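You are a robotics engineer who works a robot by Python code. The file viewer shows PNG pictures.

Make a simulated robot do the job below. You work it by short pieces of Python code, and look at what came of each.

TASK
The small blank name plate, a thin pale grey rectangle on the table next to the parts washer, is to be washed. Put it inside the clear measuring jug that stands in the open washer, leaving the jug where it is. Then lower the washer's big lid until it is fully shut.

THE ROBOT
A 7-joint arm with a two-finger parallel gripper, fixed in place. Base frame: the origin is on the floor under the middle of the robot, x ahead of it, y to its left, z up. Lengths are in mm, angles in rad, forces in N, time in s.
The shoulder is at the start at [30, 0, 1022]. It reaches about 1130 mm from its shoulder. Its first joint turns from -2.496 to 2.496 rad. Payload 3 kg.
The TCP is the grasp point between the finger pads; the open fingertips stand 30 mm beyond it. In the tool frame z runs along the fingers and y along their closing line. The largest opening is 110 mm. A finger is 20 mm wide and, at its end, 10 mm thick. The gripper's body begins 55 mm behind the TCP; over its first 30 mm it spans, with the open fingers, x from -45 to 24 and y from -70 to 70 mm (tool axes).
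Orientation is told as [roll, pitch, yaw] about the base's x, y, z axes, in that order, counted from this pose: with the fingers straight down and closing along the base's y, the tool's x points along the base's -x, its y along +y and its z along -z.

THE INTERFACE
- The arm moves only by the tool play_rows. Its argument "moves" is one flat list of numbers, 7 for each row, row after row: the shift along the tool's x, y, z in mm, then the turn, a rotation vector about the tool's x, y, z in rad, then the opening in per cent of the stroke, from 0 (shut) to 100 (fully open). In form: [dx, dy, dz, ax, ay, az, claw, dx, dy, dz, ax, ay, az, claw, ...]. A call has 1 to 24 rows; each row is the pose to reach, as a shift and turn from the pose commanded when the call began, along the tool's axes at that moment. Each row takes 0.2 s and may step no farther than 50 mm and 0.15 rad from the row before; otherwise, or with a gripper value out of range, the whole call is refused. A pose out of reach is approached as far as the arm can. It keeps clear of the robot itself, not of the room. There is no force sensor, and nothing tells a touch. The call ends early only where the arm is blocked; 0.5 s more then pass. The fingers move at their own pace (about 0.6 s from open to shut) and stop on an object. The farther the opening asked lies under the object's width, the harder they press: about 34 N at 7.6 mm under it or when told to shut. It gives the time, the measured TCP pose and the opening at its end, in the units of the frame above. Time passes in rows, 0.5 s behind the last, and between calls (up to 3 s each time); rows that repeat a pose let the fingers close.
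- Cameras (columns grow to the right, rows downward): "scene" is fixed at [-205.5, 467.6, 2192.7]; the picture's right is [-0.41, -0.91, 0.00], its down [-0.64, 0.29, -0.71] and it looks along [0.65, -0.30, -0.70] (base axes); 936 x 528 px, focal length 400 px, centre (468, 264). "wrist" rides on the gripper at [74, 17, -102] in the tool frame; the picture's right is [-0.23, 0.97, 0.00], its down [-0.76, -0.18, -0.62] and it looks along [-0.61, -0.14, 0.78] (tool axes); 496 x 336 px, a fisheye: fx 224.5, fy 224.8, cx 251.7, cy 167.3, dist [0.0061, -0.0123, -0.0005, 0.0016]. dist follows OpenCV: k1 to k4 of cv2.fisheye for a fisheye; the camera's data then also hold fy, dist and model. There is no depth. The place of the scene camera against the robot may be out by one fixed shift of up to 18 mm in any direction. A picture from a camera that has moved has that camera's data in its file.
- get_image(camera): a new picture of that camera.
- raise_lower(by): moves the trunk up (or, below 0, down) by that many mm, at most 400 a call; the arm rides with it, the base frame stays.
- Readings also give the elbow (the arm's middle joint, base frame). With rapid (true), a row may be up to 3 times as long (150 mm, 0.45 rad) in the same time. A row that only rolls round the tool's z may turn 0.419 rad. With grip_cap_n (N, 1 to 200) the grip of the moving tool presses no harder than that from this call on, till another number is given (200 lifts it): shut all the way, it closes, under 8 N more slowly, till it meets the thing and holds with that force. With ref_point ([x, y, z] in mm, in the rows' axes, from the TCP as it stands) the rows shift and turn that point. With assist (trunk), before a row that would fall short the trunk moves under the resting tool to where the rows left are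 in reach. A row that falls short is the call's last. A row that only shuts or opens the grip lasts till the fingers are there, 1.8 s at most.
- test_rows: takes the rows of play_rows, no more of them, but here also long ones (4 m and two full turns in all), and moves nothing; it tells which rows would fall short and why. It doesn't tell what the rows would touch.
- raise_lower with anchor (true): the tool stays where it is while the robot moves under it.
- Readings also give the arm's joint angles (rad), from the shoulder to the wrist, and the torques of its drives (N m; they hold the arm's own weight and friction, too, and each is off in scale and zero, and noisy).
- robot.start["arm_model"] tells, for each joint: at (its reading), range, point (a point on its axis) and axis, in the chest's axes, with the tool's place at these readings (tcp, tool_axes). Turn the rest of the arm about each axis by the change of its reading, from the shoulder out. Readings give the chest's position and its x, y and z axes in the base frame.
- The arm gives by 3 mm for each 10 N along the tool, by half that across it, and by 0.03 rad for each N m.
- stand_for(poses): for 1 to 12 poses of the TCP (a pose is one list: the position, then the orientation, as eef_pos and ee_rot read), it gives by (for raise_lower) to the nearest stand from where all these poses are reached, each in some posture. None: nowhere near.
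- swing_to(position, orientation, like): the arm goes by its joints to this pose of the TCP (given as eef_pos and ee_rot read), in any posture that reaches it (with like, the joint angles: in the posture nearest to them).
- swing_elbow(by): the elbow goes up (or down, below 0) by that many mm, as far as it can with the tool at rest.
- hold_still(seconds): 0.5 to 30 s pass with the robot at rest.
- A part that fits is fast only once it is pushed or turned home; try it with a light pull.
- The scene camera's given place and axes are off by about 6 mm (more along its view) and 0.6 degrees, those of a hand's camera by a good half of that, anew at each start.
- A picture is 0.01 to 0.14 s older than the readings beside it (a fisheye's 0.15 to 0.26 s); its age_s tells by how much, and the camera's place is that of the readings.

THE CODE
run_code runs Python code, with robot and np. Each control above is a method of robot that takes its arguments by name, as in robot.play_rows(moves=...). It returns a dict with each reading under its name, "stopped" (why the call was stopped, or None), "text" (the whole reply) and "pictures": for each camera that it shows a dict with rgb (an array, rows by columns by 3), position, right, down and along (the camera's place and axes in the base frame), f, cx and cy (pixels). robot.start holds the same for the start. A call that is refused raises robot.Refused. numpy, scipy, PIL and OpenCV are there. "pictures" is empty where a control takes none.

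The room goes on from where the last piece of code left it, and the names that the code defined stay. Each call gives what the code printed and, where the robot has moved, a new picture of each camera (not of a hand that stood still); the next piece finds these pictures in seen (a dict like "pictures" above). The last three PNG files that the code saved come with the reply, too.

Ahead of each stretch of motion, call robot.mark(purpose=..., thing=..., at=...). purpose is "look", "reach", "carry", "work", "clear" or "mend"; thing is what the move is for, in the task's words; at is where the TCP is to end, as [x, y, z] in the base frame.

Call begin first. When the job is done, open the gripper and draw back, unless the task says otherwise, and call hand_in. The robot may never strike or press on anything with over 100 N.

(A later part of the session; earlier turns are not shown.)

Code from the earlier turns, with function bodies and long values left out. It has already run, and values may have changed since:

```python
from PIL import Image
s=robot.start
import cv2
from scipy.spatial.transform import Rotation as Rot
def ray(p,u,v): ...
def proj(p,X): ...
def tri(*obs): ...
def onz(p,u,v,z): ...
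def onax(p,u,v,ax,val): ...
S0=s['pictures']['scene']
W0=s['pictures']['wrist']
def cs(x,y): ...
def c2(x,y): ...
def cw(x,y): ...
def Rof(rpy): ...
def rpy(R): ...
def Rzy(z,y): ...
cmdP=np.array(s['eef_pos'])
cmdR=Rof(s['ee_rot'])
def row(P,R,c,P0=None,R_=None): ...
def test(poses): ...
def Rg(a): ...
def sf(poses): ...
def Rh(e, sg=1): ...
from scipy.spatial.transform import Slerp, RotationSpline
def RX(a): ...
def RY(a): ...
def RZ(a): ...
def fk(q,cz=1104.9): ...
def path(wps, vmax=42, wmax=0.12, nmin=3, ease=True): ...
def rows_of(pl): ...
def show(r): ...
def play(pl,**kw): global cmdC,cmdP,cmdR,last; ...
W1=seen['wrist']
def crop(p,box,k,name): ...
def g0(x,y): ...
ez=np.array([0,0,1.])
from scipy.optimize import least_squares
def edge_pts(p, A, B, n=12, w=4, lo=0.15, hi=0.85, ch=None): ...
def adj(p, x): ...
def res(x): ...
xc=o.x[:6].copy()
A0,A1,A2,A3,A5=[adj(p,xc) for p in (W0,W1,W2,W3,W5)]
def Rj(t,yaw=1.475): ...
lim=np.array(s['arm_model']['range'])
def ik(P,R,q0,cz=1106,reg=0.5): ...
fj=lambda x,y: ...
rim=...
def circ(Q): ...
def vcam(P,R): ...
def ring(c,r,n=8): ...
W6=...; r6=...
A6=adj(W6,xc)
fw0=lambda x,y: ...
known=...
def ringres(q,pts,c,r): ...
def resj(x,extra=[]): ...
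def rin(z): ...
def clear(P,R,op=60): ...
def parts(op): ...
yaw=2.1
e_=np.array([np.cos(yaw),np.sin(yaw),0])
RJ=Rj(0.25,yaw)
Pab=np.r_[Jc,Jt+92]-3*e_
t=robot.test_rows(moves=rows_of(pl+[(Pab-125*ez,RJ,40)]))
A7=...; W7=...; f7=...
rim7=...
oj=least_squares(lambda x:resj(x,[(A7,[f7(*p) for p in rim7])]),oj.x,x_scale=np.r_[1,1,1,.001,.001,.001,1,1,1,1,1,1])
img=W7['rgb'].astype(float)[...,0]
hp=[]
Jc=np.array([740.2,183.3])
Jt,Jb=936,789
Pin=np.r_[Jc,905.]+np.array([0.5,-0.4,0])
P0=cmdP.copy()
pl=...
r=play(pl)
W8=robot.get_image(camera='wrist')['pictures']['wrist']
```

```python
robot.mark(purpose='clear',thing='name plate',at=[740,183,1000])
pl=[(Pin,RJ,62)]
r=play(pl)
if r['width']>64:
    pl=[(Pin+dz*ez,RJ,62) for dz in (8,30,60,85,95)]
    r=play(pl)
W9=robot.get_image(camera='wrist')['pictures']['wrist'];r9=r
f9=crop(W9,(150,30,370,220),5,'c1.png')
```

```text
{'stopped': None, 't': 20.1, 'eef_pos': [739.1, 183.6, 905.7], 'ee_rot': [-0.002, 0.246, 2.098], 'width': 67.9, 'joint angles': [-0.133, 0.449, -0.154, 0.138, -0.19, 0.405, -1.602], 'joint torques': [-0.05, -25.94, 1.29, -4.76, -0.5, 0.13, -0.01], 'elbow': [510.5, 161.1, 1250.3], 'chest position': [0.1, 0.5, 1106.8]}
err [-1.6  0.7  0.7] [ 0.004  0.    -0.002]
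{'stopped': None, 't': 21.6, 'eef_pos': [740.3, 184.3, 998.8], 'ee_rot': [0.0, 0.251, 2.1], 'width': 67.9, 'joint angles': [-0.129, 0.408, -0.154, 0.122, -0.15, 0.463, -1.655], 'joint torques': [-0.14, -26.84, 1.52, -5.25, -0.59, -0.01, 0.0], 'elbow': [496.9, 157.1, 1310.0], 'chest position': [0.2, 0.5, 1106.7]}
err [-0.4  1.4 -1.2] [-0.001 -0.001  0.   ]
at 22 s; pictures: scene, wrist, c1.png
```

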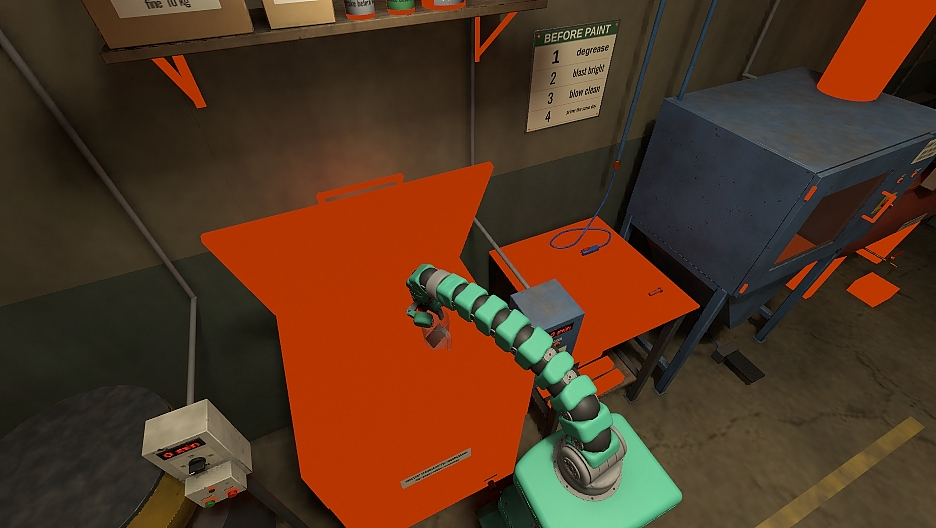

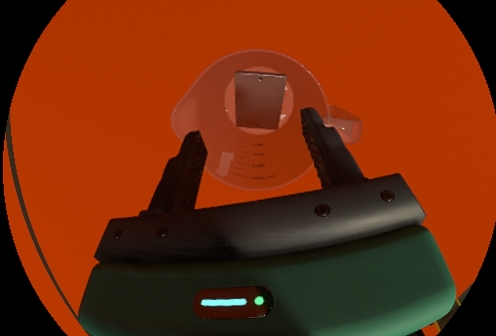

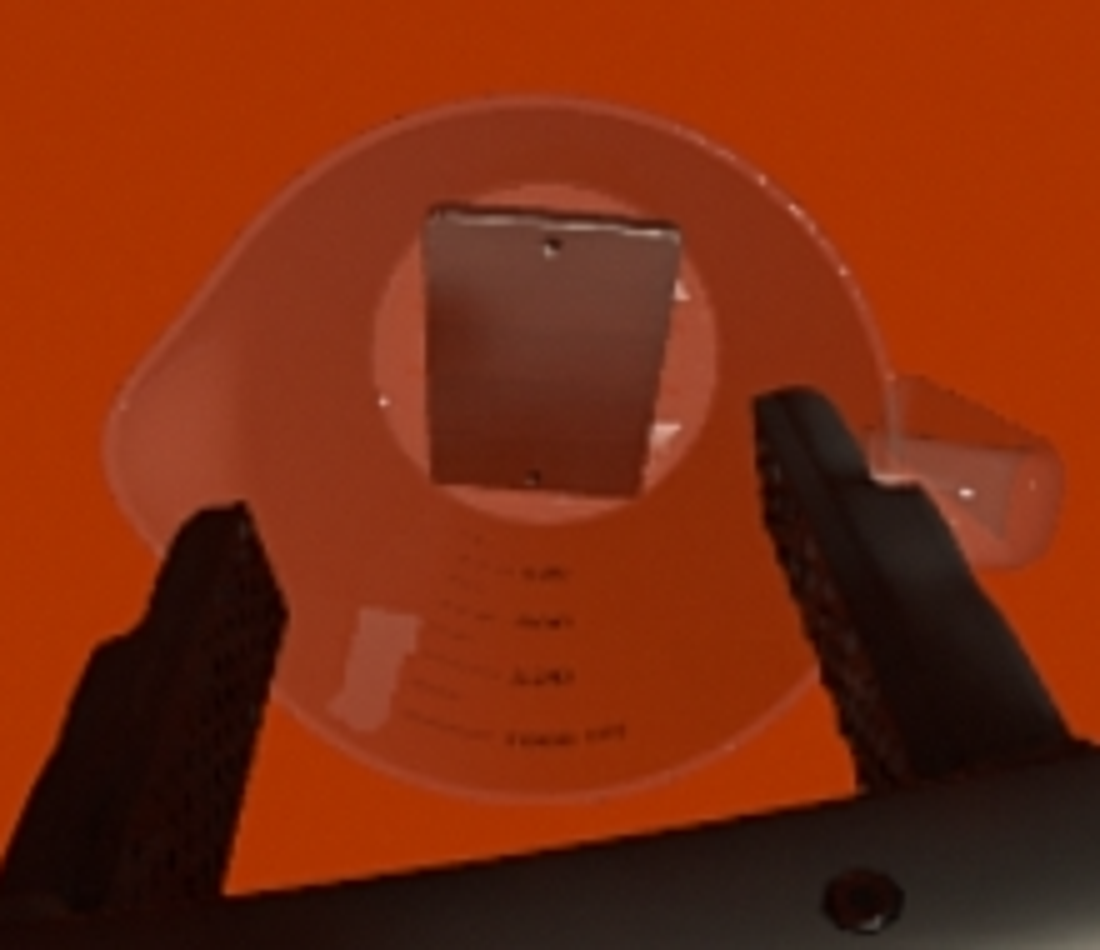

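```python
A9=adj(W9,xc)
print('jug now',circ(np.array([onz(A9,*f9(*p),936) for p in [(300,183),(400,120),(530,98),(680,128),(763,180),(843,270),(888,380),(300,720),(400,780),(530,802),(650,787),(735,745)]])))
crop(S0,(190,215,240,265),16,'c1.png');crop(S0,(465,150,515,200),16,'c2.png')
I=Image.new('RGB',(1488,1008))
I.paste(Image.fromarray(W6['rgb']).crop((372,0,496,336)).resize((372,1008),Image.BICUBIC),(0,0))
I.paste(Image.fromarray(W9['rgb']).crop((0,0,124,336)).resize((372,1008),Image.BICUBIC),(372,0))
I.paste(Image.fromarray(W1['rgb']).crop((20,0,144,336)).resize((372,1008),Image.BICUBIC),(744,0))
I.paste(Image.fromarray(W0['rgb']).crop((372,0,496,336)).resize((372,1008),Image.BICUBIC),(1116,0))
I.save('c3.png')
```

```text
jug now (array([741.4  , 179.653]), np.float64(61.642950348793185), np.float64(0.24598273156140996))
at 22 s; pictures: c1.png, c2.png, c3.png
```

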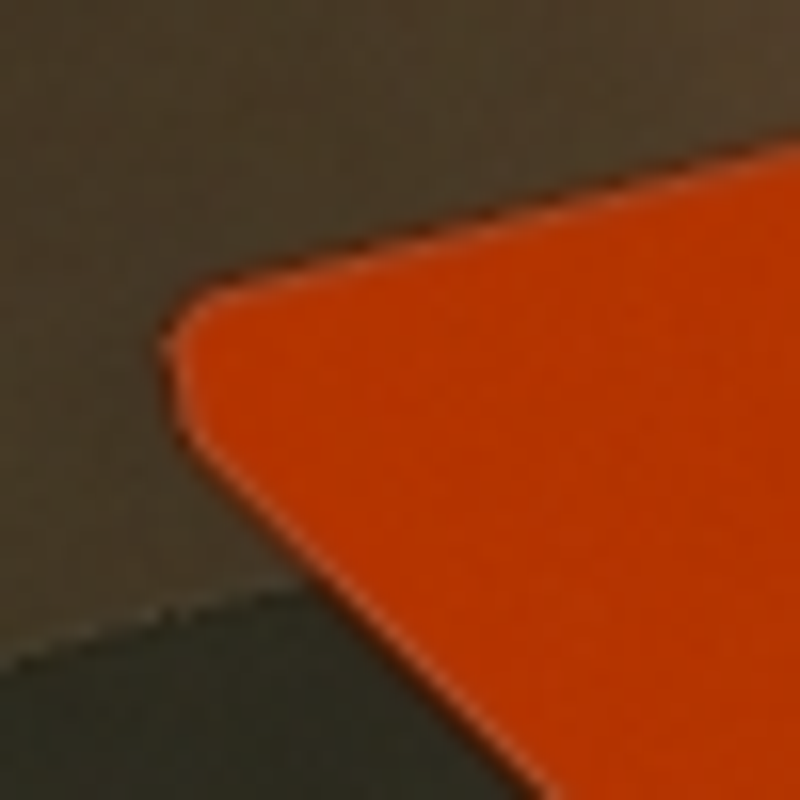

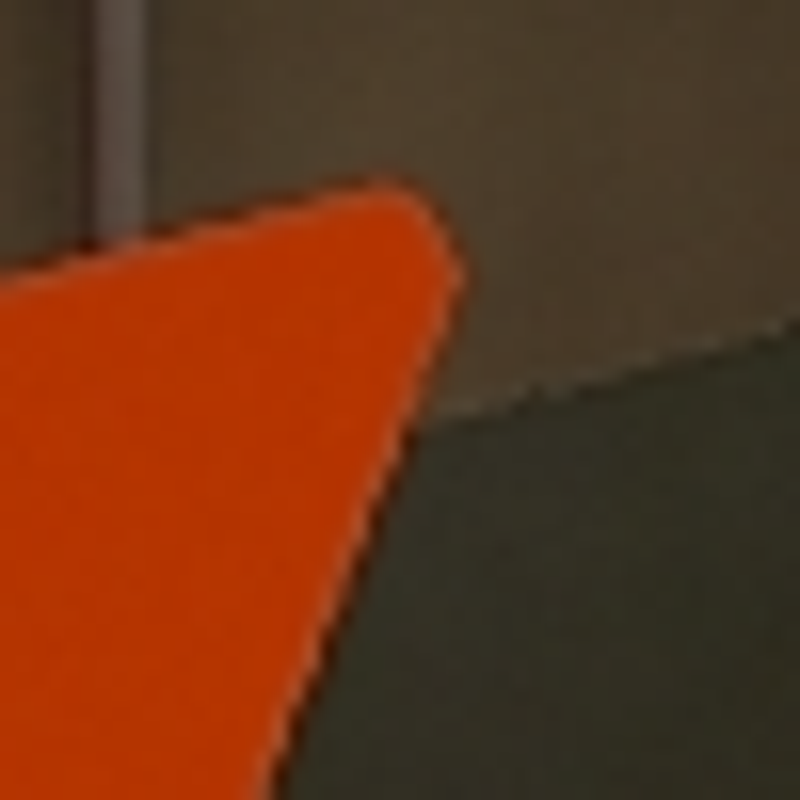

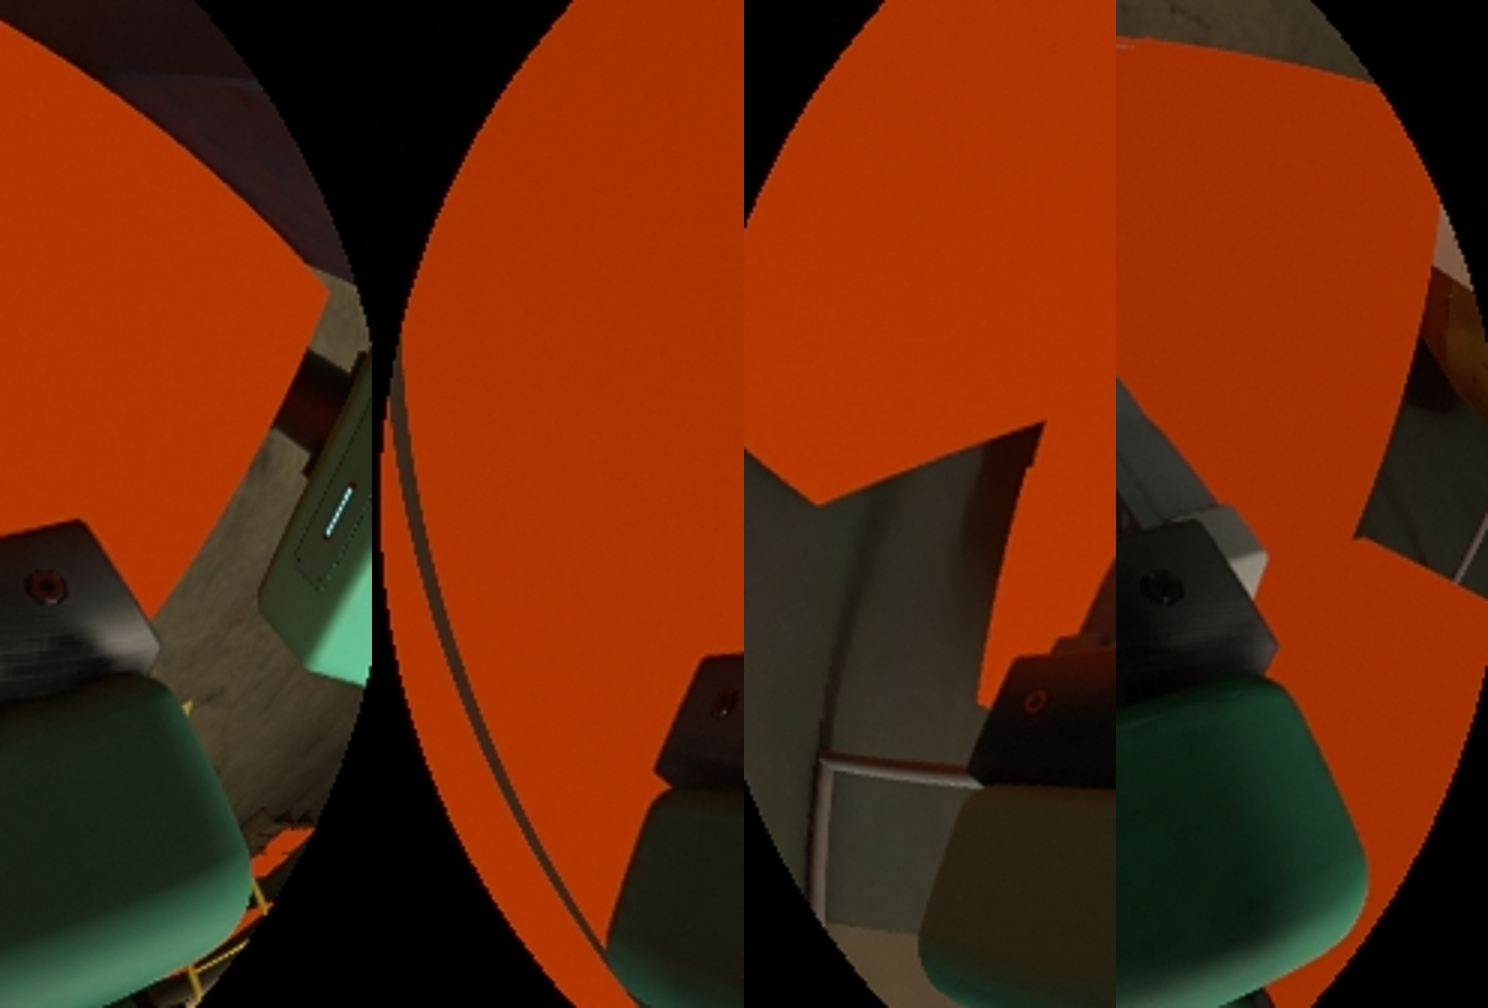

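```python
def contour(p,k=4):
    a=p['rgb'].astype(np.float32);F=a[...,0]-a[...,2]
    top=np.percentile(F,90)
    F=cv2.resize(F,None,fx=k,fy=k,interpolation=cv2.INTER_LINEAR)
    m=(F>0.53*top).astype(np.uint8)
    cs_,_=cv2.findContours(m,cv2.RETR_LIST,cv2.CHAIN_APPROX_NONE)
    return (np.vstack([c[:,0] for c in cs_])+.5)/k-.5
def near(C,poly,tol=3,n=14):
    poly=np.array(poly,float);d=np.full(len(C),1e9)
    for A,B in zip(poly[:-1],poly[1:]):
        t=np.clip((C-A)@(B-A)/((B-A)@(B-A)),0,1);d=np.minimum(d,np.linalg.norm(C-A-t[:,None]*(B-A),axis=1))
    Q=C[d<tol];t=(Q-poly[0])@(poly[-1]-poly[0]);Q=Q[np.argsort(t)]
    return np.array([q.mean(0) for q in np.array_split(Q,n)])
CS,C0,C1,C6,C9=[contour(p) for p in (S0,W0,W1,W6,W9)]
ob=[('S','topR',near(CS,[(463,263),(505,327),(530,365)])),('S','vFR',near(CS,[(533.5,377),(527,409)],n=5)),
    ('S','topL',near(CS,[(277,322),(300,470)])),('S','vFL',near(CS,[(305,482),(324,503)],n=5)),
    ('S','lidR',near(CS,[(461,251),(491,173)])),('S','lidL',near(CS,[(207,247),(271,311)])),
    ('S','lidT',near(CS,[(210,231.5),(312,206.5)],n=7)),('S','lidT',near(CS,[(410,181),(484,163)],n=7)),
    (A0,'topR',near(C0,[(283,160),(286.5,188)],n=5)),(A0,'topL',near(C0,[(478,85),(470,122),(454,172)])),
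    (A0,'lidL',near(C0,[(460,181),(490,197)],n=6)),
    (A1,'vBR',near(C1,[(113,160),(104,195),(98,229)],n=8)),
    (A6,'topR',near(C6,[(376,8),(410,30),(445,59),(476,91)])),(A6,'topF',near(C6,[(479,101),(463,141),(445,174),(426,202)]))]
g9=C9[(C9[:,0]<80)&(C9[:,1]>150)&(C9[:,1]<300)]
lo=[];hi=[]
for v in range(160,300,12):
    uu=np.sort(g9[np.abs(g9[:,1]-v)<0.2][:,0]);uc=np.interp(v,[150,200,250,300],[11,21.5,41,68]);uu=uu[np.abs(uu-uc)<4.5]
    hi.append((uu.min(),v));lo.append((uu.max(),v))
print('gap lower at x=975',[onax(A9,*p,0,975)[2].round(1) for p in lo]);print('gap upper',[onax(A9,*p,0,975)[2].round(1) for p in hi]);print(A9['position'],A7['position'])
ob.append((A9,'topB',np.array(lo)))
def lines(x):
    x0,x1,y0,y1,zr,th,off,L,dy=x[6:15]
    d=np.array([-np.cos(th),0,np.sin(th)]);n=np.array([np.sin(th),0,np.cos(th)]);H=np.array([x1,0,zr])+off*n
    ex,ey=np.eye(3)[:2]
    return dict(topR=([0,y0,zr],ex),topL=([0,y1,zr],ex),vFR=([x0,y0,0],ez),vFL=([x0,y1,0],ez),vBR=([x1,y0,0],ez),topF=([x0,0,zr],ey),topB=([x1,0,zr],ey),
      lidR=(H+ey*(y0-dy),d),lidL=(H+ey*(y1+dy),d),lidT=(H+d*L+22*n,ey))
def resw(x):
    Sa=adj(S0,x[:6]);ln=lines(x);r=[]
    for q,k,P_ in ob:
        sc=0.5 if isinstance(q,str) else 1.0
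        q=Sa if isinstance(q,str) else q
        N=np.cross(np.array(ln[k][0])-q['position'],ln[k][1]);N/=np.linalg.norm(N)
        r+=[q['f']*(ray(q,*uv)[1]@N)/sc for uv in P_]
    for X,uv in known: r+=list((proj(Sa,X)-uv)/0.8)
    r+=[v/0.7 for v in ringres(Sa,[fj(*p) for p in rim],np.array([740.2,183.3,936]),61.5)]
    r+=list(x[:3]/10)+list(x[3:6]/0.008)+[(x[12]-3)/5,x[14]/2]
    return np.array(r)
ow=least_squares(resw,np.r_[oj.x[:6],345,975,-37,735,990,1.17,3,640,0],x_scale=np.r_[1,1,1,.001,.001,.001,1,1,1,1,1,.002,1,1,1])
print(ow.x,ow.cost,np.sqrt(np.diag(np.linalg.inv(ow.jac.T@ow.jac))))
i=0
for q,k,P_ in ob: print(k,ow.fun[i:i+len(P_)].round(1));i+=len(P_)
print(ow.fun[i:].round(1))
```

```text
gap lower at x=975 [np.float64(1000.5), np.float64(1000.8), np.float64(1000.5), np.float64(1000.5), np.float64(1000.3), np.float64(1000.4), np.float64(1000.4), np.float64(1000.3), np.float64(1000.0), np.float64(1000.2), np.float64(999.9), np.float64(999.6)]
gap upper [np.float64(1008.6), np.float64(1008.0), np.float64(1008.2), np.float64(1008.0), np.float64(1008.0), np.float64(1000.4), np.float64(1000.4), np.float64(1000.3), np.float64(1000.5), np.float64(1000.2), np.float64(1000.4), np.float64(1000.1)]
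[ 749.627  137.148 1116.803] [ 749.231  134.333 1149.113]
[ 11.115   1.574  -4.657   0.002  -0.002   0.012 340.17  982.94  -32.065 732.341 995.567   1.129 -13.347 662.526   1.062] 47.00695968390181 [3.2   4.971 3.29  0.003 0.002 0.001 1.02  1.323 0.404 1.687 0.663 0.005 2.241 4.45  1.418]
topR [-0.9 -1.1 -0.9 -0.8 -0.7 -0.7 -0.8 -0.8 -0.8 -0.7 -0.6 -0.7 -0.9 -0.8]
vFR [0.2 0.2 0.3 0.1 0.1]
topL [-0.2 -0.2 -0.1 -0.   0.   0.1  0.2  0.3  0.3  0.4  0.5  0.5  0.6  0.7]
vFL [-0.4 -0.6 -0.4 -0.5 -0.6]
lidR [-0.3 -0.3 -0.2 -0.2 -0.2 -0.2 -0.2 -0.2 -0.  -0.1 -0.  -0.1 -0.   0.2]
lidL [ 0.4  0.3  0.2  0.1 -0.  -0.1 -0.2 -0.3 -0.4 -0.  -0.1 -0.2 -0.3 -0.4]
lidT [-0.2 -0.2 -0.1 -0.1  0.   0.2  0.4]
lidT [ 0.2  0.1 -0.   0.  -0.  -0.1 -0. ]
topR [1.  1.  0.8 0.7 0.7]
topL [-0.4 -0.2 -0.2 -0.1  0.2  0.3  0.4  0.4  0.4  0.4  0.5  0.5  0.5  0.6]
lidL [-1.1 -1.  -1.  -0.9 -0.8 -0.7]
vBR [-0.4 -0.5 -0.5 -0.6 -0.6 -0.7 -0.7 -0.8]
topR [0.1 0.2 0.2 0.3 0.4 0.5 0.6 0.7 0.8 0.8 0.9 1.1 1.1 1.1]
topF [ 0.5  0.4  0.5  0.4  0.3  0.3  0.3  0.2  0.2  0.1  0.1  0.  -0.  -0.1]
topB [ 0.6  0.7  0.6  0.5  0.4  0.4  0.4  0.3  0.2  0.3  0.1 -0. ]
[-1.7 -0.  -1.4 -0.4 -0.5  0.3 -0.8 -0.2 -1.2 -0.9 -0.5 -1.6 -2.4 -2.4 -2.  -1.5 -2.  -1.3 -0.6  0.5  0.9  1.4  1.3  0.8  0.7  0.1  1.1  0.2 -0.5  0.3 -0.2
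  1.4 -3.3  0.5]
at 22 s; pictures: none, as the robot has not moved
```

```python
Sa=adj(S0,ow.x[:6])
fh=lambda x,y:(300+(x+.5)/12-.5,160+(y+.5)/12-.5)
th0=ow.x[11];d0=np.array([-np.cos(th0),0,np.sin(th0)]);n0=np.array([np.sin(th0),0,np.cos(th0)]);H=np.array([983,0,997.])
for off in (-10,0,10,20):
    out=[]
    for uv in (fh(240,428),fh(1198,197)):
        o_,dd=ray(Sa,*uv);X=o_+dd*((H+off*n0-o_)@n0)/(dd@n0);out.append(X)
    print(off,out[0].round(),out[1].round(),'mid y',((out[0]+out[1])/2)[1].round(),'radius',((out[0]-H)@d0).round())
def Re(e,sg=1,az=0): return Rzy([np.cos(e)*np.cos(az),np.sin(az),-np.sin(e)*np.cos(az)],[-sg*np.sin(e),0,-sg*np.cos(e)])
def bar(th,y,Rr=705,off=0): return np.array([983-Rr*np.cos(th)+off*np.sin(th),y,997+Rr*np.sin(th)+off*np.cos(th)])
def ikm(P,R,cz,n=6,q0=None):
    rng=np.random.default_rng(0);best=None
    for i in range(n):
        qq=np.array([-0.4,0.2,0,0.1,0,0.3,-1.2]) if i==0 else rng.uniform(lim[:,0],lim[:,1])*0.6
        if q0 is not None and i==0: qq=q0
        q,e=ik(P,R,qq,cz,reg=0.05)
        if best is None or e<best[1]: best=(q,e)
        if e<0.3: break
    return best
for cz in (1106,1190):
  for y in (290,350):
    for e in (0,0.2,0.35,0.5):
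        q,er=ikm(bar(th0,y),Re(e),cz,n=2);print(cz,y,e,q.round(2),round(er,1))
for cz in (1106,1190):
    for e in (0.4,0.7,1.0,1.3):
        q,er=ikm(bar(0,310),Re(e),cz,n=4,q0=np.array([-1.0,0.1,0,0.5,0.5,0.4,-0.5]));print('shut',cz,e,q.round(2),round(er,1))
```

```text
-10 [ 664.  450. 1648.] [ 664.  250. 1647.] mid y 350.0 radius 725.0
0 [ 680.  449. 1639.] [ 680.  246. 1637.] mid y 348.0 radius 710.0
10 [ 695.  449. 1629.] [ 696.  243. 1628.] mid y 346.0 radius 694.0
20 [ 711.  449. 1619.] [ 711.  239. 1618.] mid y 344.0 radius 679.0
1106 290 0 [ 0.05  0.11 -0.35  0.17 -0.29  0.21 -0.67] 0.0
1106 290 0.2 [-0.16  0.16 -0.23  0.11 -0.32  0.33 -0.91] 0.0
1106 290 0.35 [-0.31  0.24 -0.15 -0.01 -0.39  0.46 -1.09] 0.0
1106 290 0.5 [-0.56  0.27 -0.03 -0.07 -0.5   0.53 -1.24] 20.1
1106 350 0 [-0.03  0.18 -0.35  0.08 -0.47  0.3  -0.63] 0.0
1106 350 0.2 [-0.3   0.25 -0.21 -0.01 -0.52  0.42 -0.93] 0.0
1106 350 0.35 [-0.67  0.29 -0.03 -0.06 -0.65  0.47 -1.14] 14.2
1106 350 0.5 [-0.65  0.28 -0.03 -0.06 -0.57  0.51 -1.17] 38.8
1190 290 0 [ 0.19  0.05 -0.5   0.24 -0.04  0.13 -0.54] 0.0
1190 290 0.2 [-0.05  0.1  -0.34  0.22 -0.17  0.21 -0.75] 0.0
1190 290 0.35 [-0.17  0.14 -0.24  0.18 -0.22  0.3  -0.88] 0.0
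1190 290 0.5 [-0.26  0.18 -0.17  0.11 -0.24  0.4  -1.  ] 0.0
1190 350 0 [ 0.14  0.1  -0.49  0.17 -0.3   0.21 -0.39] 0.0
1190 350 0.2 [-0.09  0.15 -0.34  0.15 -0.31  0.29 -0.66] 0.0
1190 350 0.35 [-0.22  0.19 -0.26  0.1  -0.33  0.37 -0.82] 0.0
1190 350 0.5 [-0.37  0.26 -0.17 -0.01 -0.39  0.49 -0.99] 0.0
shut 1106 0.4 [-1.61  0.25 -0.04  0.65 -1.54  0.37  1.76] 11.3
shut 1106 0.7 [-1.45  0.18 -0.03  0.65 -1.59  0.27  1.51] 15.8
shut 1106 1.0 [-1.25  0.13 -0.01  0.65 -1.58  0.17  1.23] 2.9
shut 1106 1.3 [-1.04  0.12 -0.17  0.61  0.32  0.07 -0.7 ] 0.0
shut 1190 0.4 [-1.57  0.37 -0.63  0.64 -0.48  0.09  1.49] 0.0
shut 1190 0.7 [-1.46  0.27 -0.08  0.65  1.33 -0.26 -1.21] 6.5
shut 1190 1.0 [-1.26  0.22 -0.05  0.65  1.14 -0.17 -1.36] 3.9
shut 1190 1.3 [-1.05  0.19 -0.14  0.62  0.32 -0.02 -0.67] 0.0
at 22 s; pictures: none, as the robot has not moved
```

```python
def arc(y,e0,e1,sg,az0=0,az1=0,n=10,Rr=712):
    return [(bar(th0*(1-f),y,Rr),Re(e0+(e1-e0)*f,sg,az0+(az1-az0)*f)) for f in np.linspace(0,1,n)]
def appr(y,e0,sg,az0=0):
    R=Re(e0,sg,az0)
    if sg==1: w=[([640,200,1120],Rj(0.1,1.9)),([540,240,1330],Re(1.0,1)),([530,y-30,1540],Re(0.55,1))]
    else: w=[([640,200,1120],Rj(0.0,1.0)),([540,240,1330],RY(-0.5)@Rj(0,-0.2)),([530,y-30,1540],RY(-1.0)@Rj(0,-1.2))]
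    return w+[(bar(th0,y,712)-100*R[:,2],R)]
for sg in (1,-1):
  for y,e0,e1,az0,az1 in ((320,0.2,1.3,0,0),(320,0.2,1.0,0,0),(350,0.15,1.0,0,0),(350,0.3,1.0,0.2,0.0),(350,0.3,0.8,0.2,-0.2)):
    t=test(appr(y,e0,sg,az0)+arc(y,e0,e1,sg,az0,az1));print(sg,y,e0,e1,az0,az1,t['text'])
print(t.keys())
```

```text
1 320 0.2 1.3 0 0 every row is in reach
1 320 0.2 1.0 0 0 would fall short: row 14 (row 14: joint 4 at its end (1 is at the shoulder); short by 20.0 mm and 0.017 rad; the last pose is in reach with the trunk moved by -50.0 mm; with assist the robot looks for a place from which the rows are in reach)
1 350 0.15 1.0 0 0 every row is in reach
1 350 0.3 1.0 0.2 0.0 every row is in reach
1 350 0.3 0.8 0.2 -0.2 every row is in reach
-1 320 0.2 1.3 0 0 would fall short: row 3 (row 3: joint 6 at its end (1 is at the shoulder); short by 151.0 mm and 3.665 rad; another posture of the arm reaches the last pose; with assist the robot looks for a place from which the rows are in reach)
-1 320 0.2 1.0 0 0 would fall short: row 3, 14 (row 3: joint 6 at its end (1 is at the shoulder); short by 151.0 mm and 3.665 rad; the last pose is in reach with the trunk moved by -50.0 mm; with assist the robot looks for a place from which the rows are in reach)
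-1 350 0.15 1.0 0 0 would fall short: row 3 (row 3: joint 6 at its end (1 is at the shoulder); short by 159.0 mm and 3.7 rad; another posture of the arm reaches the last pose; with assist the robot looks for a place from which the rows are in reach)
-1 350 0.3 1.0 0.2 0.0 would fall short: row 3 (row 3: joint 6 at its end (1 is at the shoulder); short by 159.0 mm and 3.7 rad; another posture of the arm reaches the last pose; with assist the robot looks for a place from which the rows are in reach)
-1 350 0.3 0.8 0.2 -0.2 would fall short: row 3 (row 3: joint 6 at its end (1 is at the shoulder); short by 159.0 mm and 3.7 rad; another posture of the arm reaches the last pose; with assist the robot looks for a place from which the rows are in reach)
dict_keys(['stopped', 'text', 'would fall short', 'pictures'])
at 22 s; pictures: scene, wrist
```

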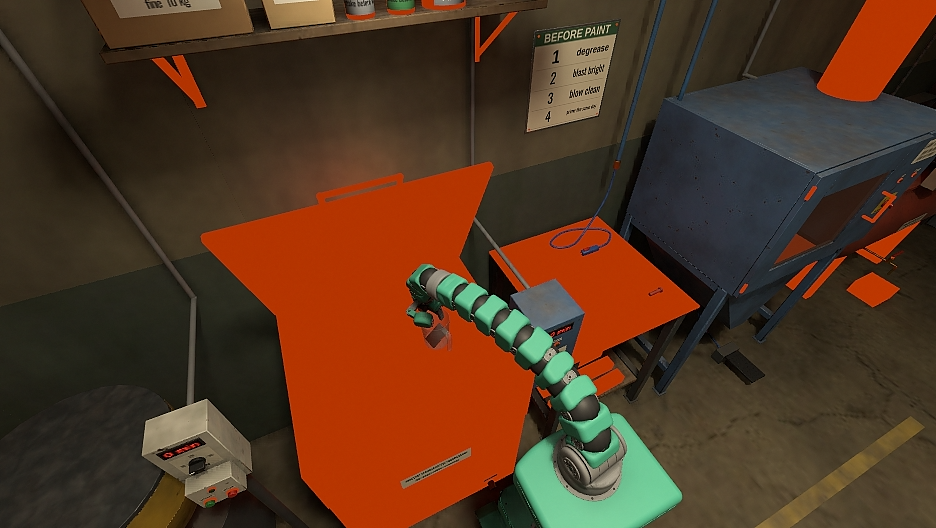

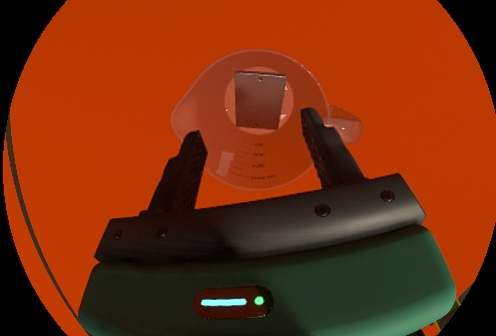

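```python
wps=[([705,192,1070],Rj(0.17,1.98),62),([610,225,1200],RY(-0.22)@Rj(0.05,1.75),60),([530,275,1390],Re(0.9),58),([505,322,1560],Re(0.48),55)]
pl=path(wps,vmax=44);print(len(pl))
t=robot.test_rows(moves=rows_of(pl[:24]));print(t['text'])
def lid_dist(pts,th=th0):
    d=np.array([-np.cos(th),0,np.sin(th)]);n=np.array([np.sin(th),0,np.cos(th)])
    a_=np.clip((pts-H)@d,0,720);Q=H+a_[:,None]*d;D=pts-Q;D[:,1]=0
    return np.linalg.norm(D,axis=1)
q=np.array(last['joint angles'])
for p in pl:
    q,er=ik(p[0],p[1],q,reg=2);pts=fk(q)[2];print(p[0].round(),q.round(2),round(er,1),lid_dist(pts).min().round())
if t['text'].startswith('every'):
    robot.mark(purpose='reach',thing="washer's lid",at=[680,350,1638])
    r=play(pl)
    W10=robot.get_image(camera='wrist')['pictures']['wrist'];r10=r
    f10=crop(W10,(0,0,496,336),3,'c1.png')
```

```text
16
every row is in reach
[ 731.  185. 1021.] [-0.14  0.39 -0.14  0.13 -0.12  0.47 -1.64] 0.0 156.0
[ 711.  190. 1060.] [-0.16  0.36 -0.13  0.14 -0.07  0.49 -1.6 ] 0.0 151.0
[ 688.  197. 1096.] [-0.19  0.32 -0.12  0.18 -0.02  0.47 -1.54] 0.0 159.0
[ 663.  205. 1130.] [-0.22  0.27 -0.12  0.22  0.01  0.44 -1.48] 0.0 175.0
[ 637.  214. 1163.] [-0.24  0.23 -0.12  0.26  0.05  0.42 -1.41] 0.0 192.0
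[ 612.  224. 1197.] [-0.26  0.19 -0.13  0.28  0.08  0.41 -1.34] 0.0 209.0
[ 590.  234. 1233.] [-0.29  0.15 -0.15  0.31  0.1   0.38 -1.29] 0.0 230.0
[ 570.  244. 1271.] [-0.31  0.12 -0.17  0.33  0.13  0.37 -1.23] 0.0 248.0
[ 554.  254. 1310.] [-0.32  0.09 -0.19  0.33  0.15  0.36 -1.18] 0.0 254.0
[ 541.  265. 1350.] [-0.32  0.06 -0.22  0.33  0.17  0.36 -1.12] 0.0 249.0
[ 530.  275. 1391.] [-0.32  0.05 -0.25  0.32  0.18  0.36 -1.06] 0.0 242.0
[ 521.  286. 1432.] [-0.31  0.03 -0.27  0.31  0.18  0.36 -1.03] 0.0 232.0
[ 515.  298. 1473.] [-0.29  0.02 -0.3   0.29  0.17  0.36 -1.  ] 0.0 220.0
[ 510.  309. 1514.] [-0.26  0.02 -0.31  0.26  0.15  0.37 -0.96] 0.0 207.0
[ 507.  318. 1545.] [-0.23  0.01 -0.33  0.24  0.13  0.37 -0.94] 0.0 197.0
[ 505.  322. 1560.] [-0.22  0.01 -0.33  0.23  0.12  0.37 -0.93] 0.0 192.0
{'stopped': None, 't': 25.3, 'eef_pos': [502.9, 323.7, 1560.7], 'ee_rot': [-1.092, 0.001, 1.575], 'width': 61.0, 'joint angles': [-0.213, 0.014, -0.332, 0.229, 0.129, 0.377, -0.937], 'joint torques': [-0.41, -10.19, 8.56, -5.2, -0.93, -0.73, 0.01], 'elbow': [100.5, 204.6, 1593.1], 'chest position': [-0.3, 0.0, 1104.3]}
err [-2.1  1.7  0.7] [-0.001 -0.001  0.004]
at 25 s; pictures: scene, wrist, c1.png
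```

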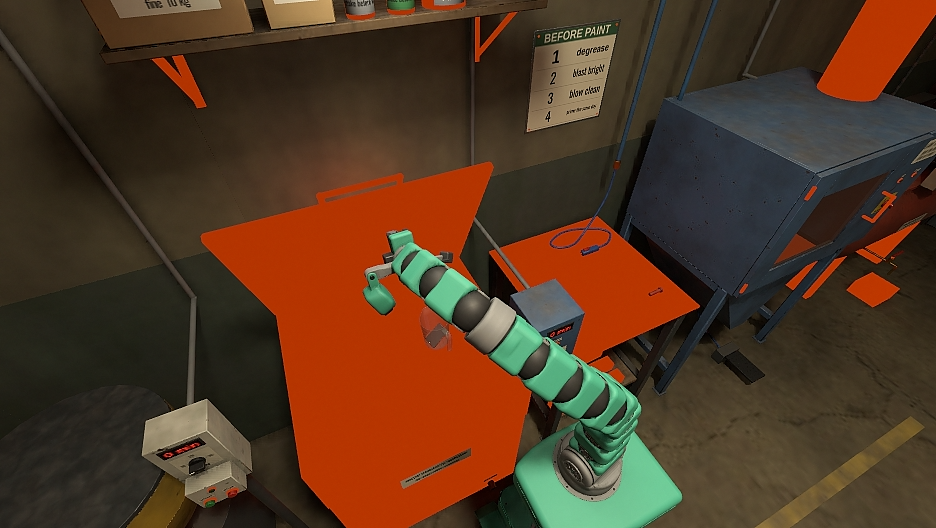

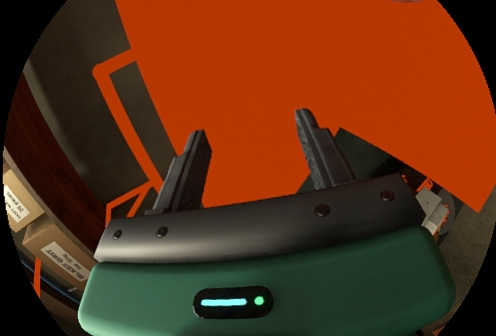

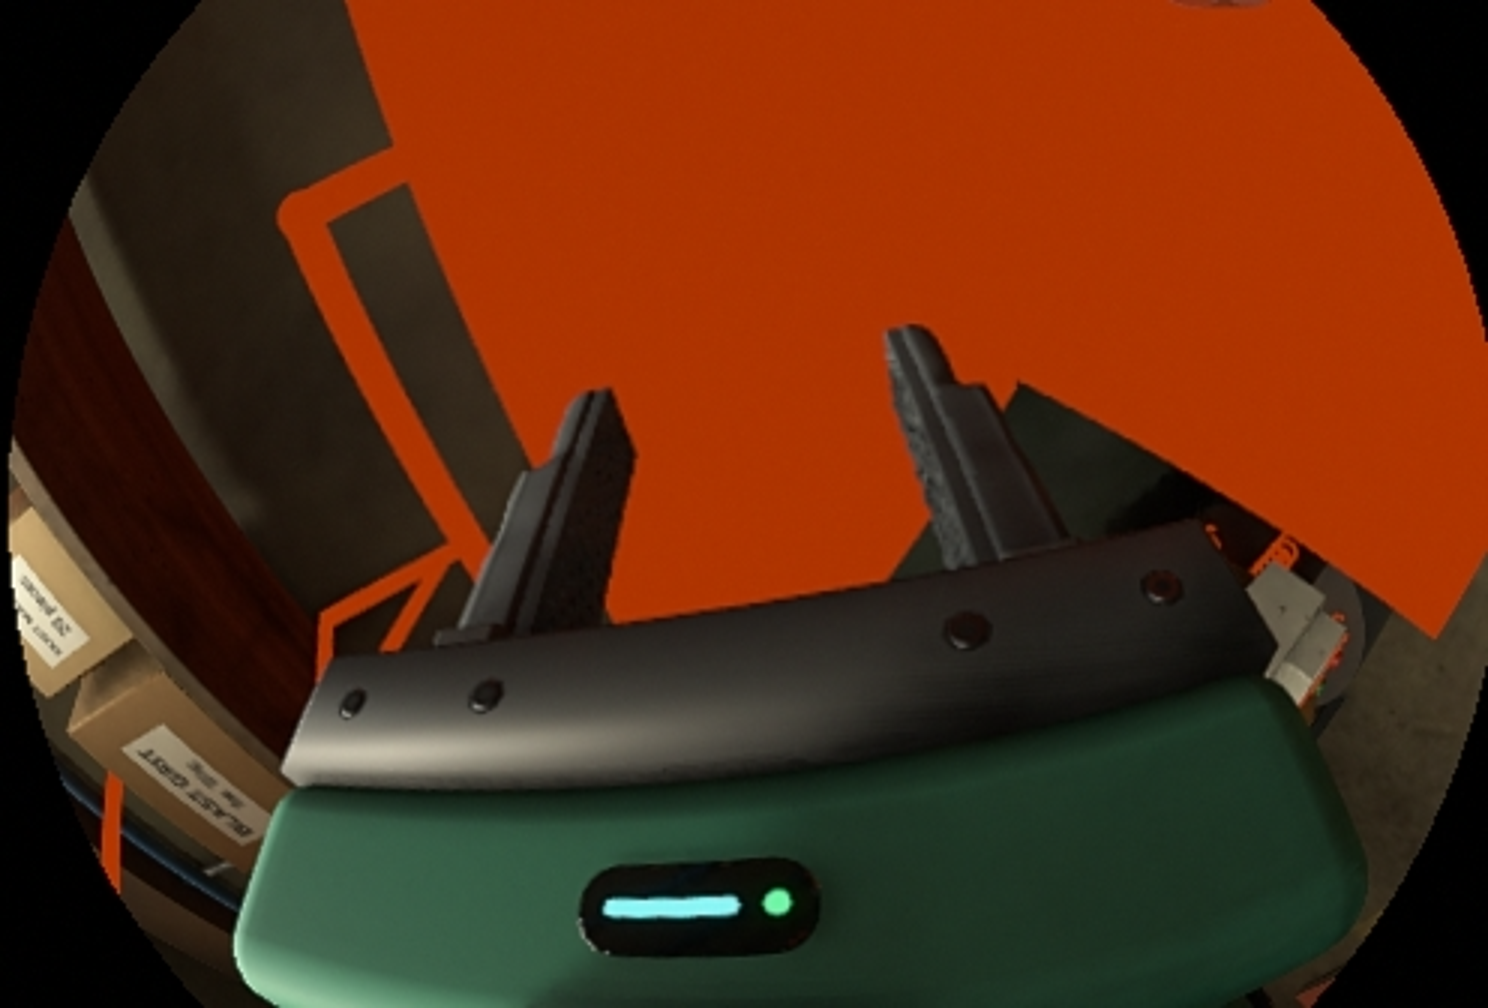

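```python
A10=adj(W10,xc);S10=seen['scene']
def intool(p,rd):
    R=Rof(rd['ee_rot']);q=dict(p);q['position']=R.T@(p['position']-np.array(rd['eef_pos']))
    for k in ('right','down','along'): q[k]=R.T@p[k]
    return q
print('pod',tri((intool(Sa,s),525,231),(intool(Sa,r10),379,298),(intool(Sa,r9),423,319),(intool(Sa,r6),449,298)))
print('pod hinge',tri((intool(Sa,s),543.5,217.5),(intool(Sa,r10),371.5,275)))
C10=contour(W10)
def xzline(q,pts):
    # edge parallel to y: returns origin and mean angle of its rays in the x-z plane
    an=[np.arctan2(ray(q,*uv)[1][2],ray(q,*uv)[1][0]) for uv in pts]
    return q['position'][[0,2]],np.mean(an),np.std(an)
def meet(*ls):
    A=np.array([[-np.sin(l[1]),np.cos(l[1])] for l in ls]);b=np.array([a_@l[0] for a_,l in zip(A,ls)])
    X=np.linalg.lstsq(A,b,rcond=None)[0];return X,(A@X-b).round(1)
wo=xzline(A10,near(C10,[f10(295,258),f10(360,395),f10(437,530)],tol=2.5));wi=xzline(A10,near(C10,[f10(335,240),f10(395,375),f10(470,510)],tol=2.5));wl=xzline(A10,near(C10,[f10(418,205),f10(465,320),f10(520,440)],tol=2.5))
so=xzline(Sa,near(CS,[fh(320,372),fh(1130,172)],tol=1.5));si=xzline(Sa,near(CS,[fh(360,443),fh(1100,262)],tol=1.5));sl=xzline(Sa,near(CS,[fh(380,503),fh(1120,313)],tol=1.5))
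for l in (wo,wi,wl,so,si,sl): print(l)
wb=(wo[0],(wo[1]+wi[1])/2);sb=(so[0],(so[1]+si[1])/2)
B,e=meet(wb,sb);print('bar',B,'dia',np.linalg.norm(B-wo[0])*abs(wo[1]-wi[1]),np.linalg.norm(B-so[0])*abs(so[1]-si[1]))
print('lid edge',meet(wl,sl))
print('right leg',onax(A10,*f10(302,212),0,B[0]),'scene ends',onax(Sa,*fh(240,428),0,B[0]),onax(Sa,*fh(1198,197),0,B[0]))
print('radius',np.linalg.norm(B-H[[0,2]]),'angle',np.arctan2(B[1]-H[2],H[0]-B[0]))
print('hinge left',tri((A10,*f10(1018,382)),(A0,*cw(1357,538)),(Sa,276,315)),'front left',tri((A10,*f10(1436,639)),(Sa,301.3,477.3)))
```

```text
pod (array([ -78.455,   58.974, -119.35 ]), [5.3, 3.8, 3.3, 1.9])
pod hinge (array([ -80.232,    1.835, -141.768]), [1.9, 1.9])
(array([ 402.978, 1593.808]), np.float64(0.21177438486088535), np.float64(0.0001653858881790733))
(array([ 402.978, 1593.808]), np.float64(0.15419952012114743), np.float64(0.0002444848573655114))
(array([ 402.978, 1593.808]), np.float64(0.027798193572452914), np.float64(0.00016134702104920773))
(array([-214.139, 2194.83 ]), np.float64(-0.5492767876064591), np.float64(0.00023589428499011593))
(array([-214.139, 2194.83 ]), np.float64(-0.5670910522001679), np.float64(0.00026462075060793797))
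(array([-214.139, 2194.83 ]), np.float64(-0.5735408224925103), np.float64(0.00022234588498896111))
bar [ 669.421 1643.115] dia 15.600882170238954 18.556517245932262
lid edge (array([ 703.342, 1602.16 ]), array([0., 0.]))
right leg [ 669.421  249.982 1641.904] scene ends [ 669.421  449.519 1644.864] [ 669.421  248.988 1644.027]
radius 718.1897688460413 angle 1.1189540272758718
hinge left (array([ 963.261,  729.343, 1002.786]), [2.7, 1.8, 1.0]) front left (array([338.261, 732.003, 991.318]), [1.9, 1.9])
at 25 s; pictures: none, as the robot has not moved
```

```python
Hh=np.array([985.,0,1021]);B0=np.array([669.4,350,1643.1])
Rr=np.hypot(*(B0-Hh)[[0,2]]);a0=np.arctan2(B0[2]-Hh[2],Hh[0]-B0[0]);print(Rr,a0)
def barp(al,y=350): return np.array([Hh[0]-Rr*np.cos(al),y,Hh[2]+Rr*np.sin(al)])
for e0 in (0.3,0.25):
    RH=Re(e0);zt=RH[:,2]
    PH=B0-2*zt
    pl=path([([535,338,1635],Re(0.37),48),(PH-85*zt+2*ez,RH,40),(PH-45*zt,RH,38)],vmax=36,ease=False)
    pl=[(cmdP+(pl[0][0]-cmdP)*0.4,Slerp([0,1],Rot.from_matrix([cmdR,pl[0][1]]))(0.4).as_matrix(),54)]+pl+[(PH-22*zt,RH,38),(PH-7*zt,RH,38),(PH,RH,38)]
    ar=[(barp(a0-1.125*f),Re(e0+(1.05-e0)*f),38) for f in np.linspace(0.1,1,10)]
    t=robot.test_rows(moves=rows_of(pl+ar));print(e0,t['text'])
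    if t['text'].startswith('every'): break
for p in pl: print(p[0].round(),p[2])
if t['text'].startswith('every'):
    robot.mark(purpose='reach',thing="washer's lid",at=[float(x) for x in PH])
    r=play(pl)
    W11=robot.get_image(camera='wrist')['pictures']['wrist'];r11=r
    f11=crop(W11,(0,0,496,336),3,'c1.png')
```

```text
697.5756374759657 1.1013147026908434
0.3 would fall short: row 8, 9, 10 (row 8: the arm can't take that pose from this posture; short by 9.0 mm and 0.0 rad; another posture of the arm reaches the last pose; with assist the robot looks for a place from which the rows are in reach)
0.25 every row is in reach
[ 508.  324. 1572.] 54
[ 513.  327. 1589.] 52.402477370520266
[ 524.  333. 1617.] 49.80495474104054
[ 541.  340. 1642.] 46.76616302790683
[ 566.  347. 1662.] 42.72244702218746
[ 595.  351. 1666.] 39.50744727667307
[ 624.  350. 1655.] 38.0
[ 646.  350. 1649.] 38
[ 661.  350. 1645.] 38
[ 667.  350. 1644.] 38
{'stopped': None, 't': 28.0, 'eef_pos': [667.0, 351.2, 1643.7], 'ee_rot': [-1.319, -0.001, 1.571], 'width': 41.8, 'joint angles': [-0.588, 0.284, -0.086, -0.056, -0.661, 0.464, -1.084], 'joint torques': [0.22, -20.69, 1.01, -5.12, -1.09, -0.92, 0.1], 'elbow': [300.1, 248.2, 1535.0], 'chest position': [0.2, 0.6, 1106.2]}
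err [-0.462  1.2    0.105] [0.001 0.002 0.   ]
at 28 s; pictures: scene, wrist, c1.png
```

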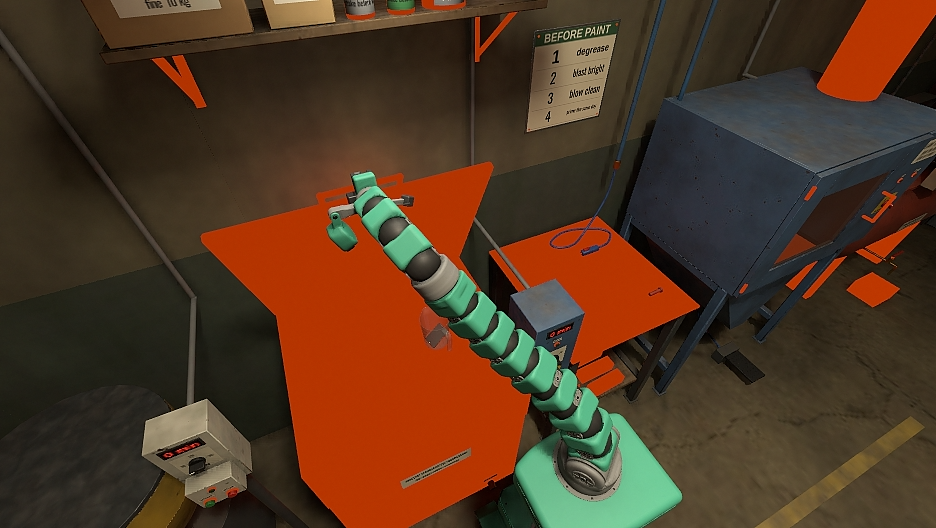

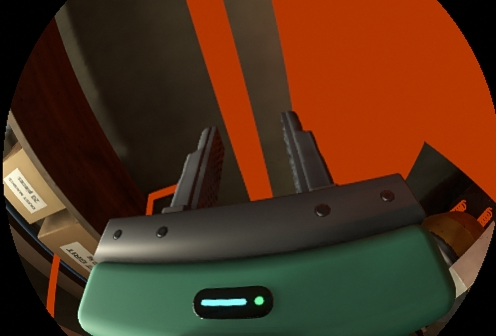

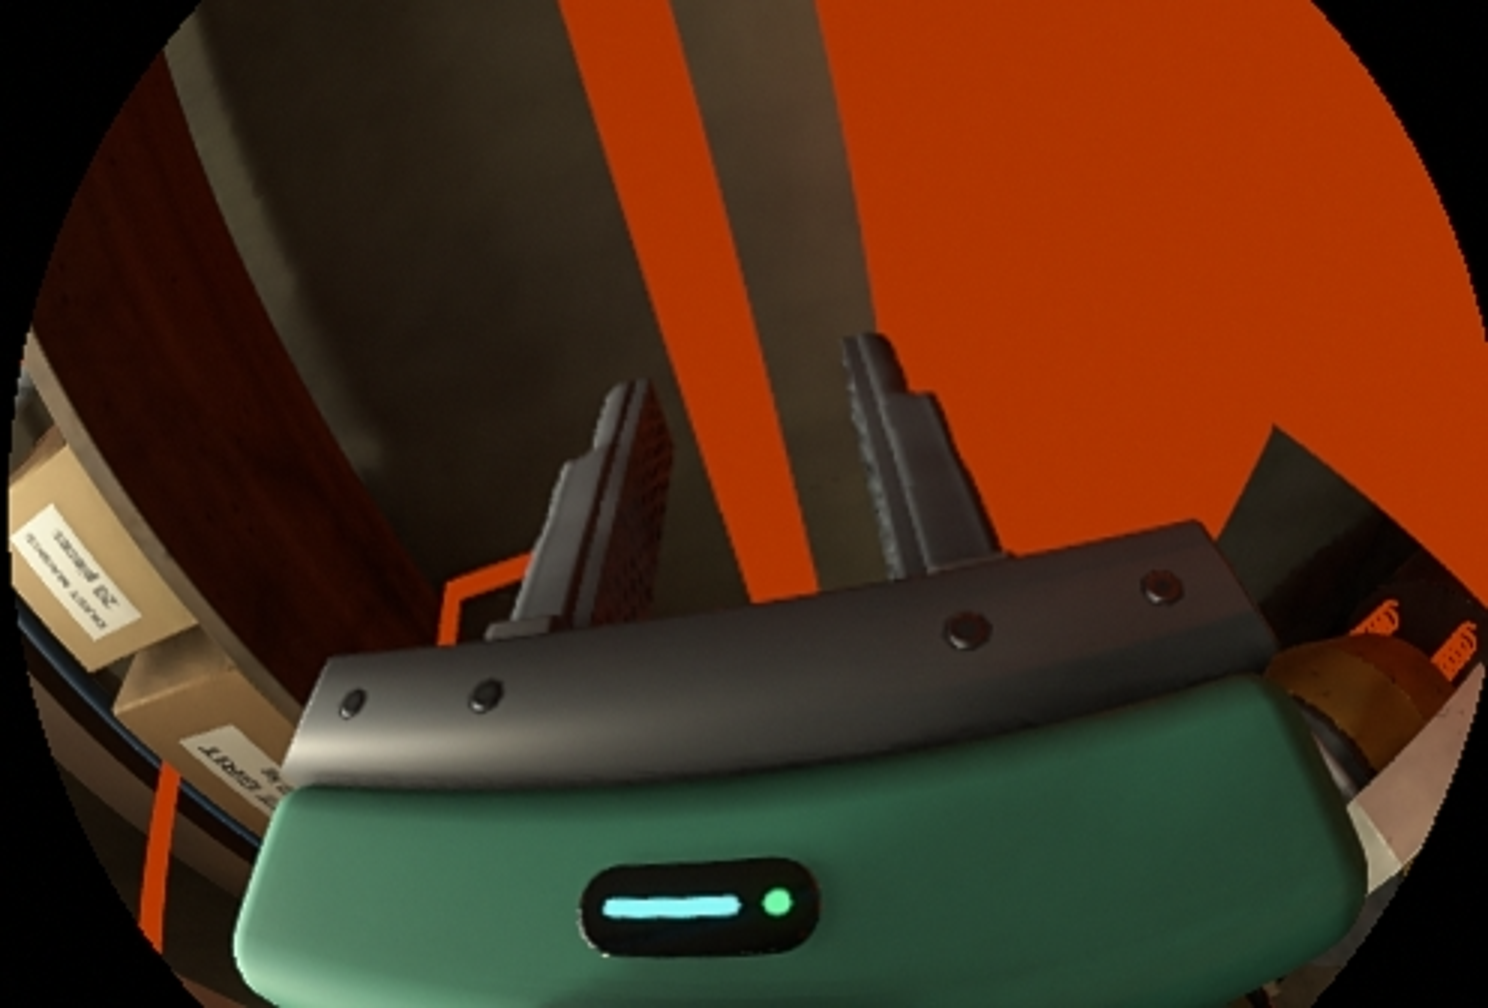

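```python
A11=adj(W11,xc);C11=contour(W11)
wo2=xzline(A11,near(C11,[f11(565,20),f11(660,320),f11(742,580)],tol=2.5));wi2=xzline(A11,near(C11,[f11(675,20),f11(755,320),f11(812,570)],tol=2.5));wl2=xzline(A11,near(C11,[f11(820,20),f11(872,310)],tol=2.5))
wb2=(wo2[0],(wo2[1]+wi2[1])/2)
print(wo2,wi2,wl2)
B,e=meet(wb,wb2);print('two wrist',B,'all',meet(wb,wb2,sb),'dia',np.linalg.norm(B-wo2[0])*abs(wo2[1]-wi2[1]))
Rm=Rof(r11['ee_rot']);print('bar in tool',Rm.T@(np.array([B[0],350,B[1]])-r11['eef_pos']))
print('lid top corner',meet(wl2,sl),meet(wl2,wl))
# lid left edge from three wrist views + scene
eL=[(A10,near(C10,[f10(1010,395),f10(1003,408)],tol=2,n=2)),(A10,near(C10,[f10(922,525),f10(893,572)],tol=2,n=3)),(A11,near(C11,[f11(1268,440),f11(1222,535)],tol=2,n=4)),(A0,ob[10][2]),(Sa,ob[5][2])]
for q,P_ in eL:
    X=np.array([onax(q,*uv,1,733) for uv in P_]);print(((X-Hh)@d0).round(),((X-Hh)@n0).round(1))
print('notch',tri((A10,*f10(1018,382)),(A11,*f11(1275,425)),(A0,*cw(1357,538))))
```

```text
(array([ 562.862, 1653.56 ]), np.float64(-0.019096958017132414), np.float64(0.0007362414401702491)) (array([ 562.862, 1653.56 ]), np.float64(-0.16280090774597822), np.float64(0.0005315893114406372)) (array([ 562.862, 1653.56 ]), np.float64(-0.35425175923944013), np.float64(0.00033177989649476035))
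two wrist [ 672.052 1643.602] all (array([ 669.307, 1643.4  ]), array([ 0.3, -0.5,  0.2])) dia 15.756179362879477
bar in tool [ 1.201 -1.165  4.917]
lid top corner (array([ 705.358, 1600.857]), array([0., 0.])) (array([ 701.942, 1602.121]), array([0., 0.]))
[20. 46.] [-25.1 -22.6]
[306. 336. 364.] [-24.5 -24.3 -24.3]
[ 42. 100. 152. 199.] [-30.6 -30.  -29.8 -29.4]
[ 51.  93. 133. 172. 208. 243.] [-32.3 -31.9 -31.5 -31.  -30.2 -29.8]
[605. 576. 546. 513. 478. 442. 403. 361. 318. 272. 224. 172. 116.  57.] [-25.7 -25.9 -26.3 -26.6 -27.  -27.3 -27.8 -28.2 -28.5 -27.  -27.2 -27.7 -28.2 -28.7]
notch (array([ 951.639,  718.321, 1013.063]), [2.2, 1.7, 1.1])
at 28 s; pictures: none, as the robot has not moved
```

```python
Hh=np.array([982.5,0,1022]);B0=np.array([671.,350,1643.6])
Rr=np.hypot(*(B0-Hh)[[0,2]]);a0=np.arctan2(B0[2]-Hh[2],Hh[0]-B0[0]);aE=np.arcsin((1008-Hh[2])/Rr);print(Rr,a0,aE)
e0,e1=0.25,1.05
def lidpose(al,dz=3.5):
    f=(a0-al)/(a0-aE);R=Re(e0+(e1-e0)*f);return barp(al)-dz*R[:,2],R
robot.mark(purpose='work',thing="washer's lid",at=[float(x) for x in lidpose(aE)[0]])
r=play([(cmdP,cmdR,0)],grip_cap_n=25)
if 10<r['width']<20:
    als=a0-np.array([0.01,0.035,0.07,0.11,0.15,0.19,0.22,0.23])
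    pl=[(*lidpose(al),0) for al in als]
    t=robot.test_rows(moves=rows_of(pl));print(t['text'])
    if t['text'].startswith('every'):
        r=play(pl);alc=als[-1]
W12=robot.get_image(camera='wrist')['pictures']['wrist'];r12=r
f12=crop(W12,(0,0,496,336),3,'c1.png')
```

```text
695.2832588233373 1.1062482227650918 -0.02013703916290555
{'stopped': None, 't': 29.6, 'eef_pos': [664.9, 352.0, 1644.5], 'ee_rot': [-1.324, 0.002, 1.572], 'width': 15.6, 'joint angles': [-0.567, 0.29, -0.096, -0.068, -0.653, 0.473, -1.096], 'joint torques': [2.54, -13.78, 6.27, -1.01, -1.53, 0.37, 0.12], 'elbow': [301.8, 249.8, 1533.0], 'chest position': [0.6, -0.5, 1103.4]}
err [-2.562  2.     0.905] [-0.002 -0.003  0.001]
every row is in reach
{'stopped': None, 't': 31.6, 'eef_pos': [531.4, 351.6, 1558.8], 'ee_rot': [-1.163, -0.002, 1.576], 'width': 15.8, 'joint angles': [-0.656, 0.077, -0.157, 0.251, -0.552, 0.36, -0.649], 'joint torques': [2.62, -13.21, 6.28, 2.37, -1.77, 3.42, 0.01], 'elbow': [136.2, 193.7, 1603.0], 'chest position': [0.1, 0.6, 1106.4]}
err [-2.887  1.6    1.178] [ 0.002 -0.006  0.005]
at 32 s; pictures: scene, wrist, c1.png
```

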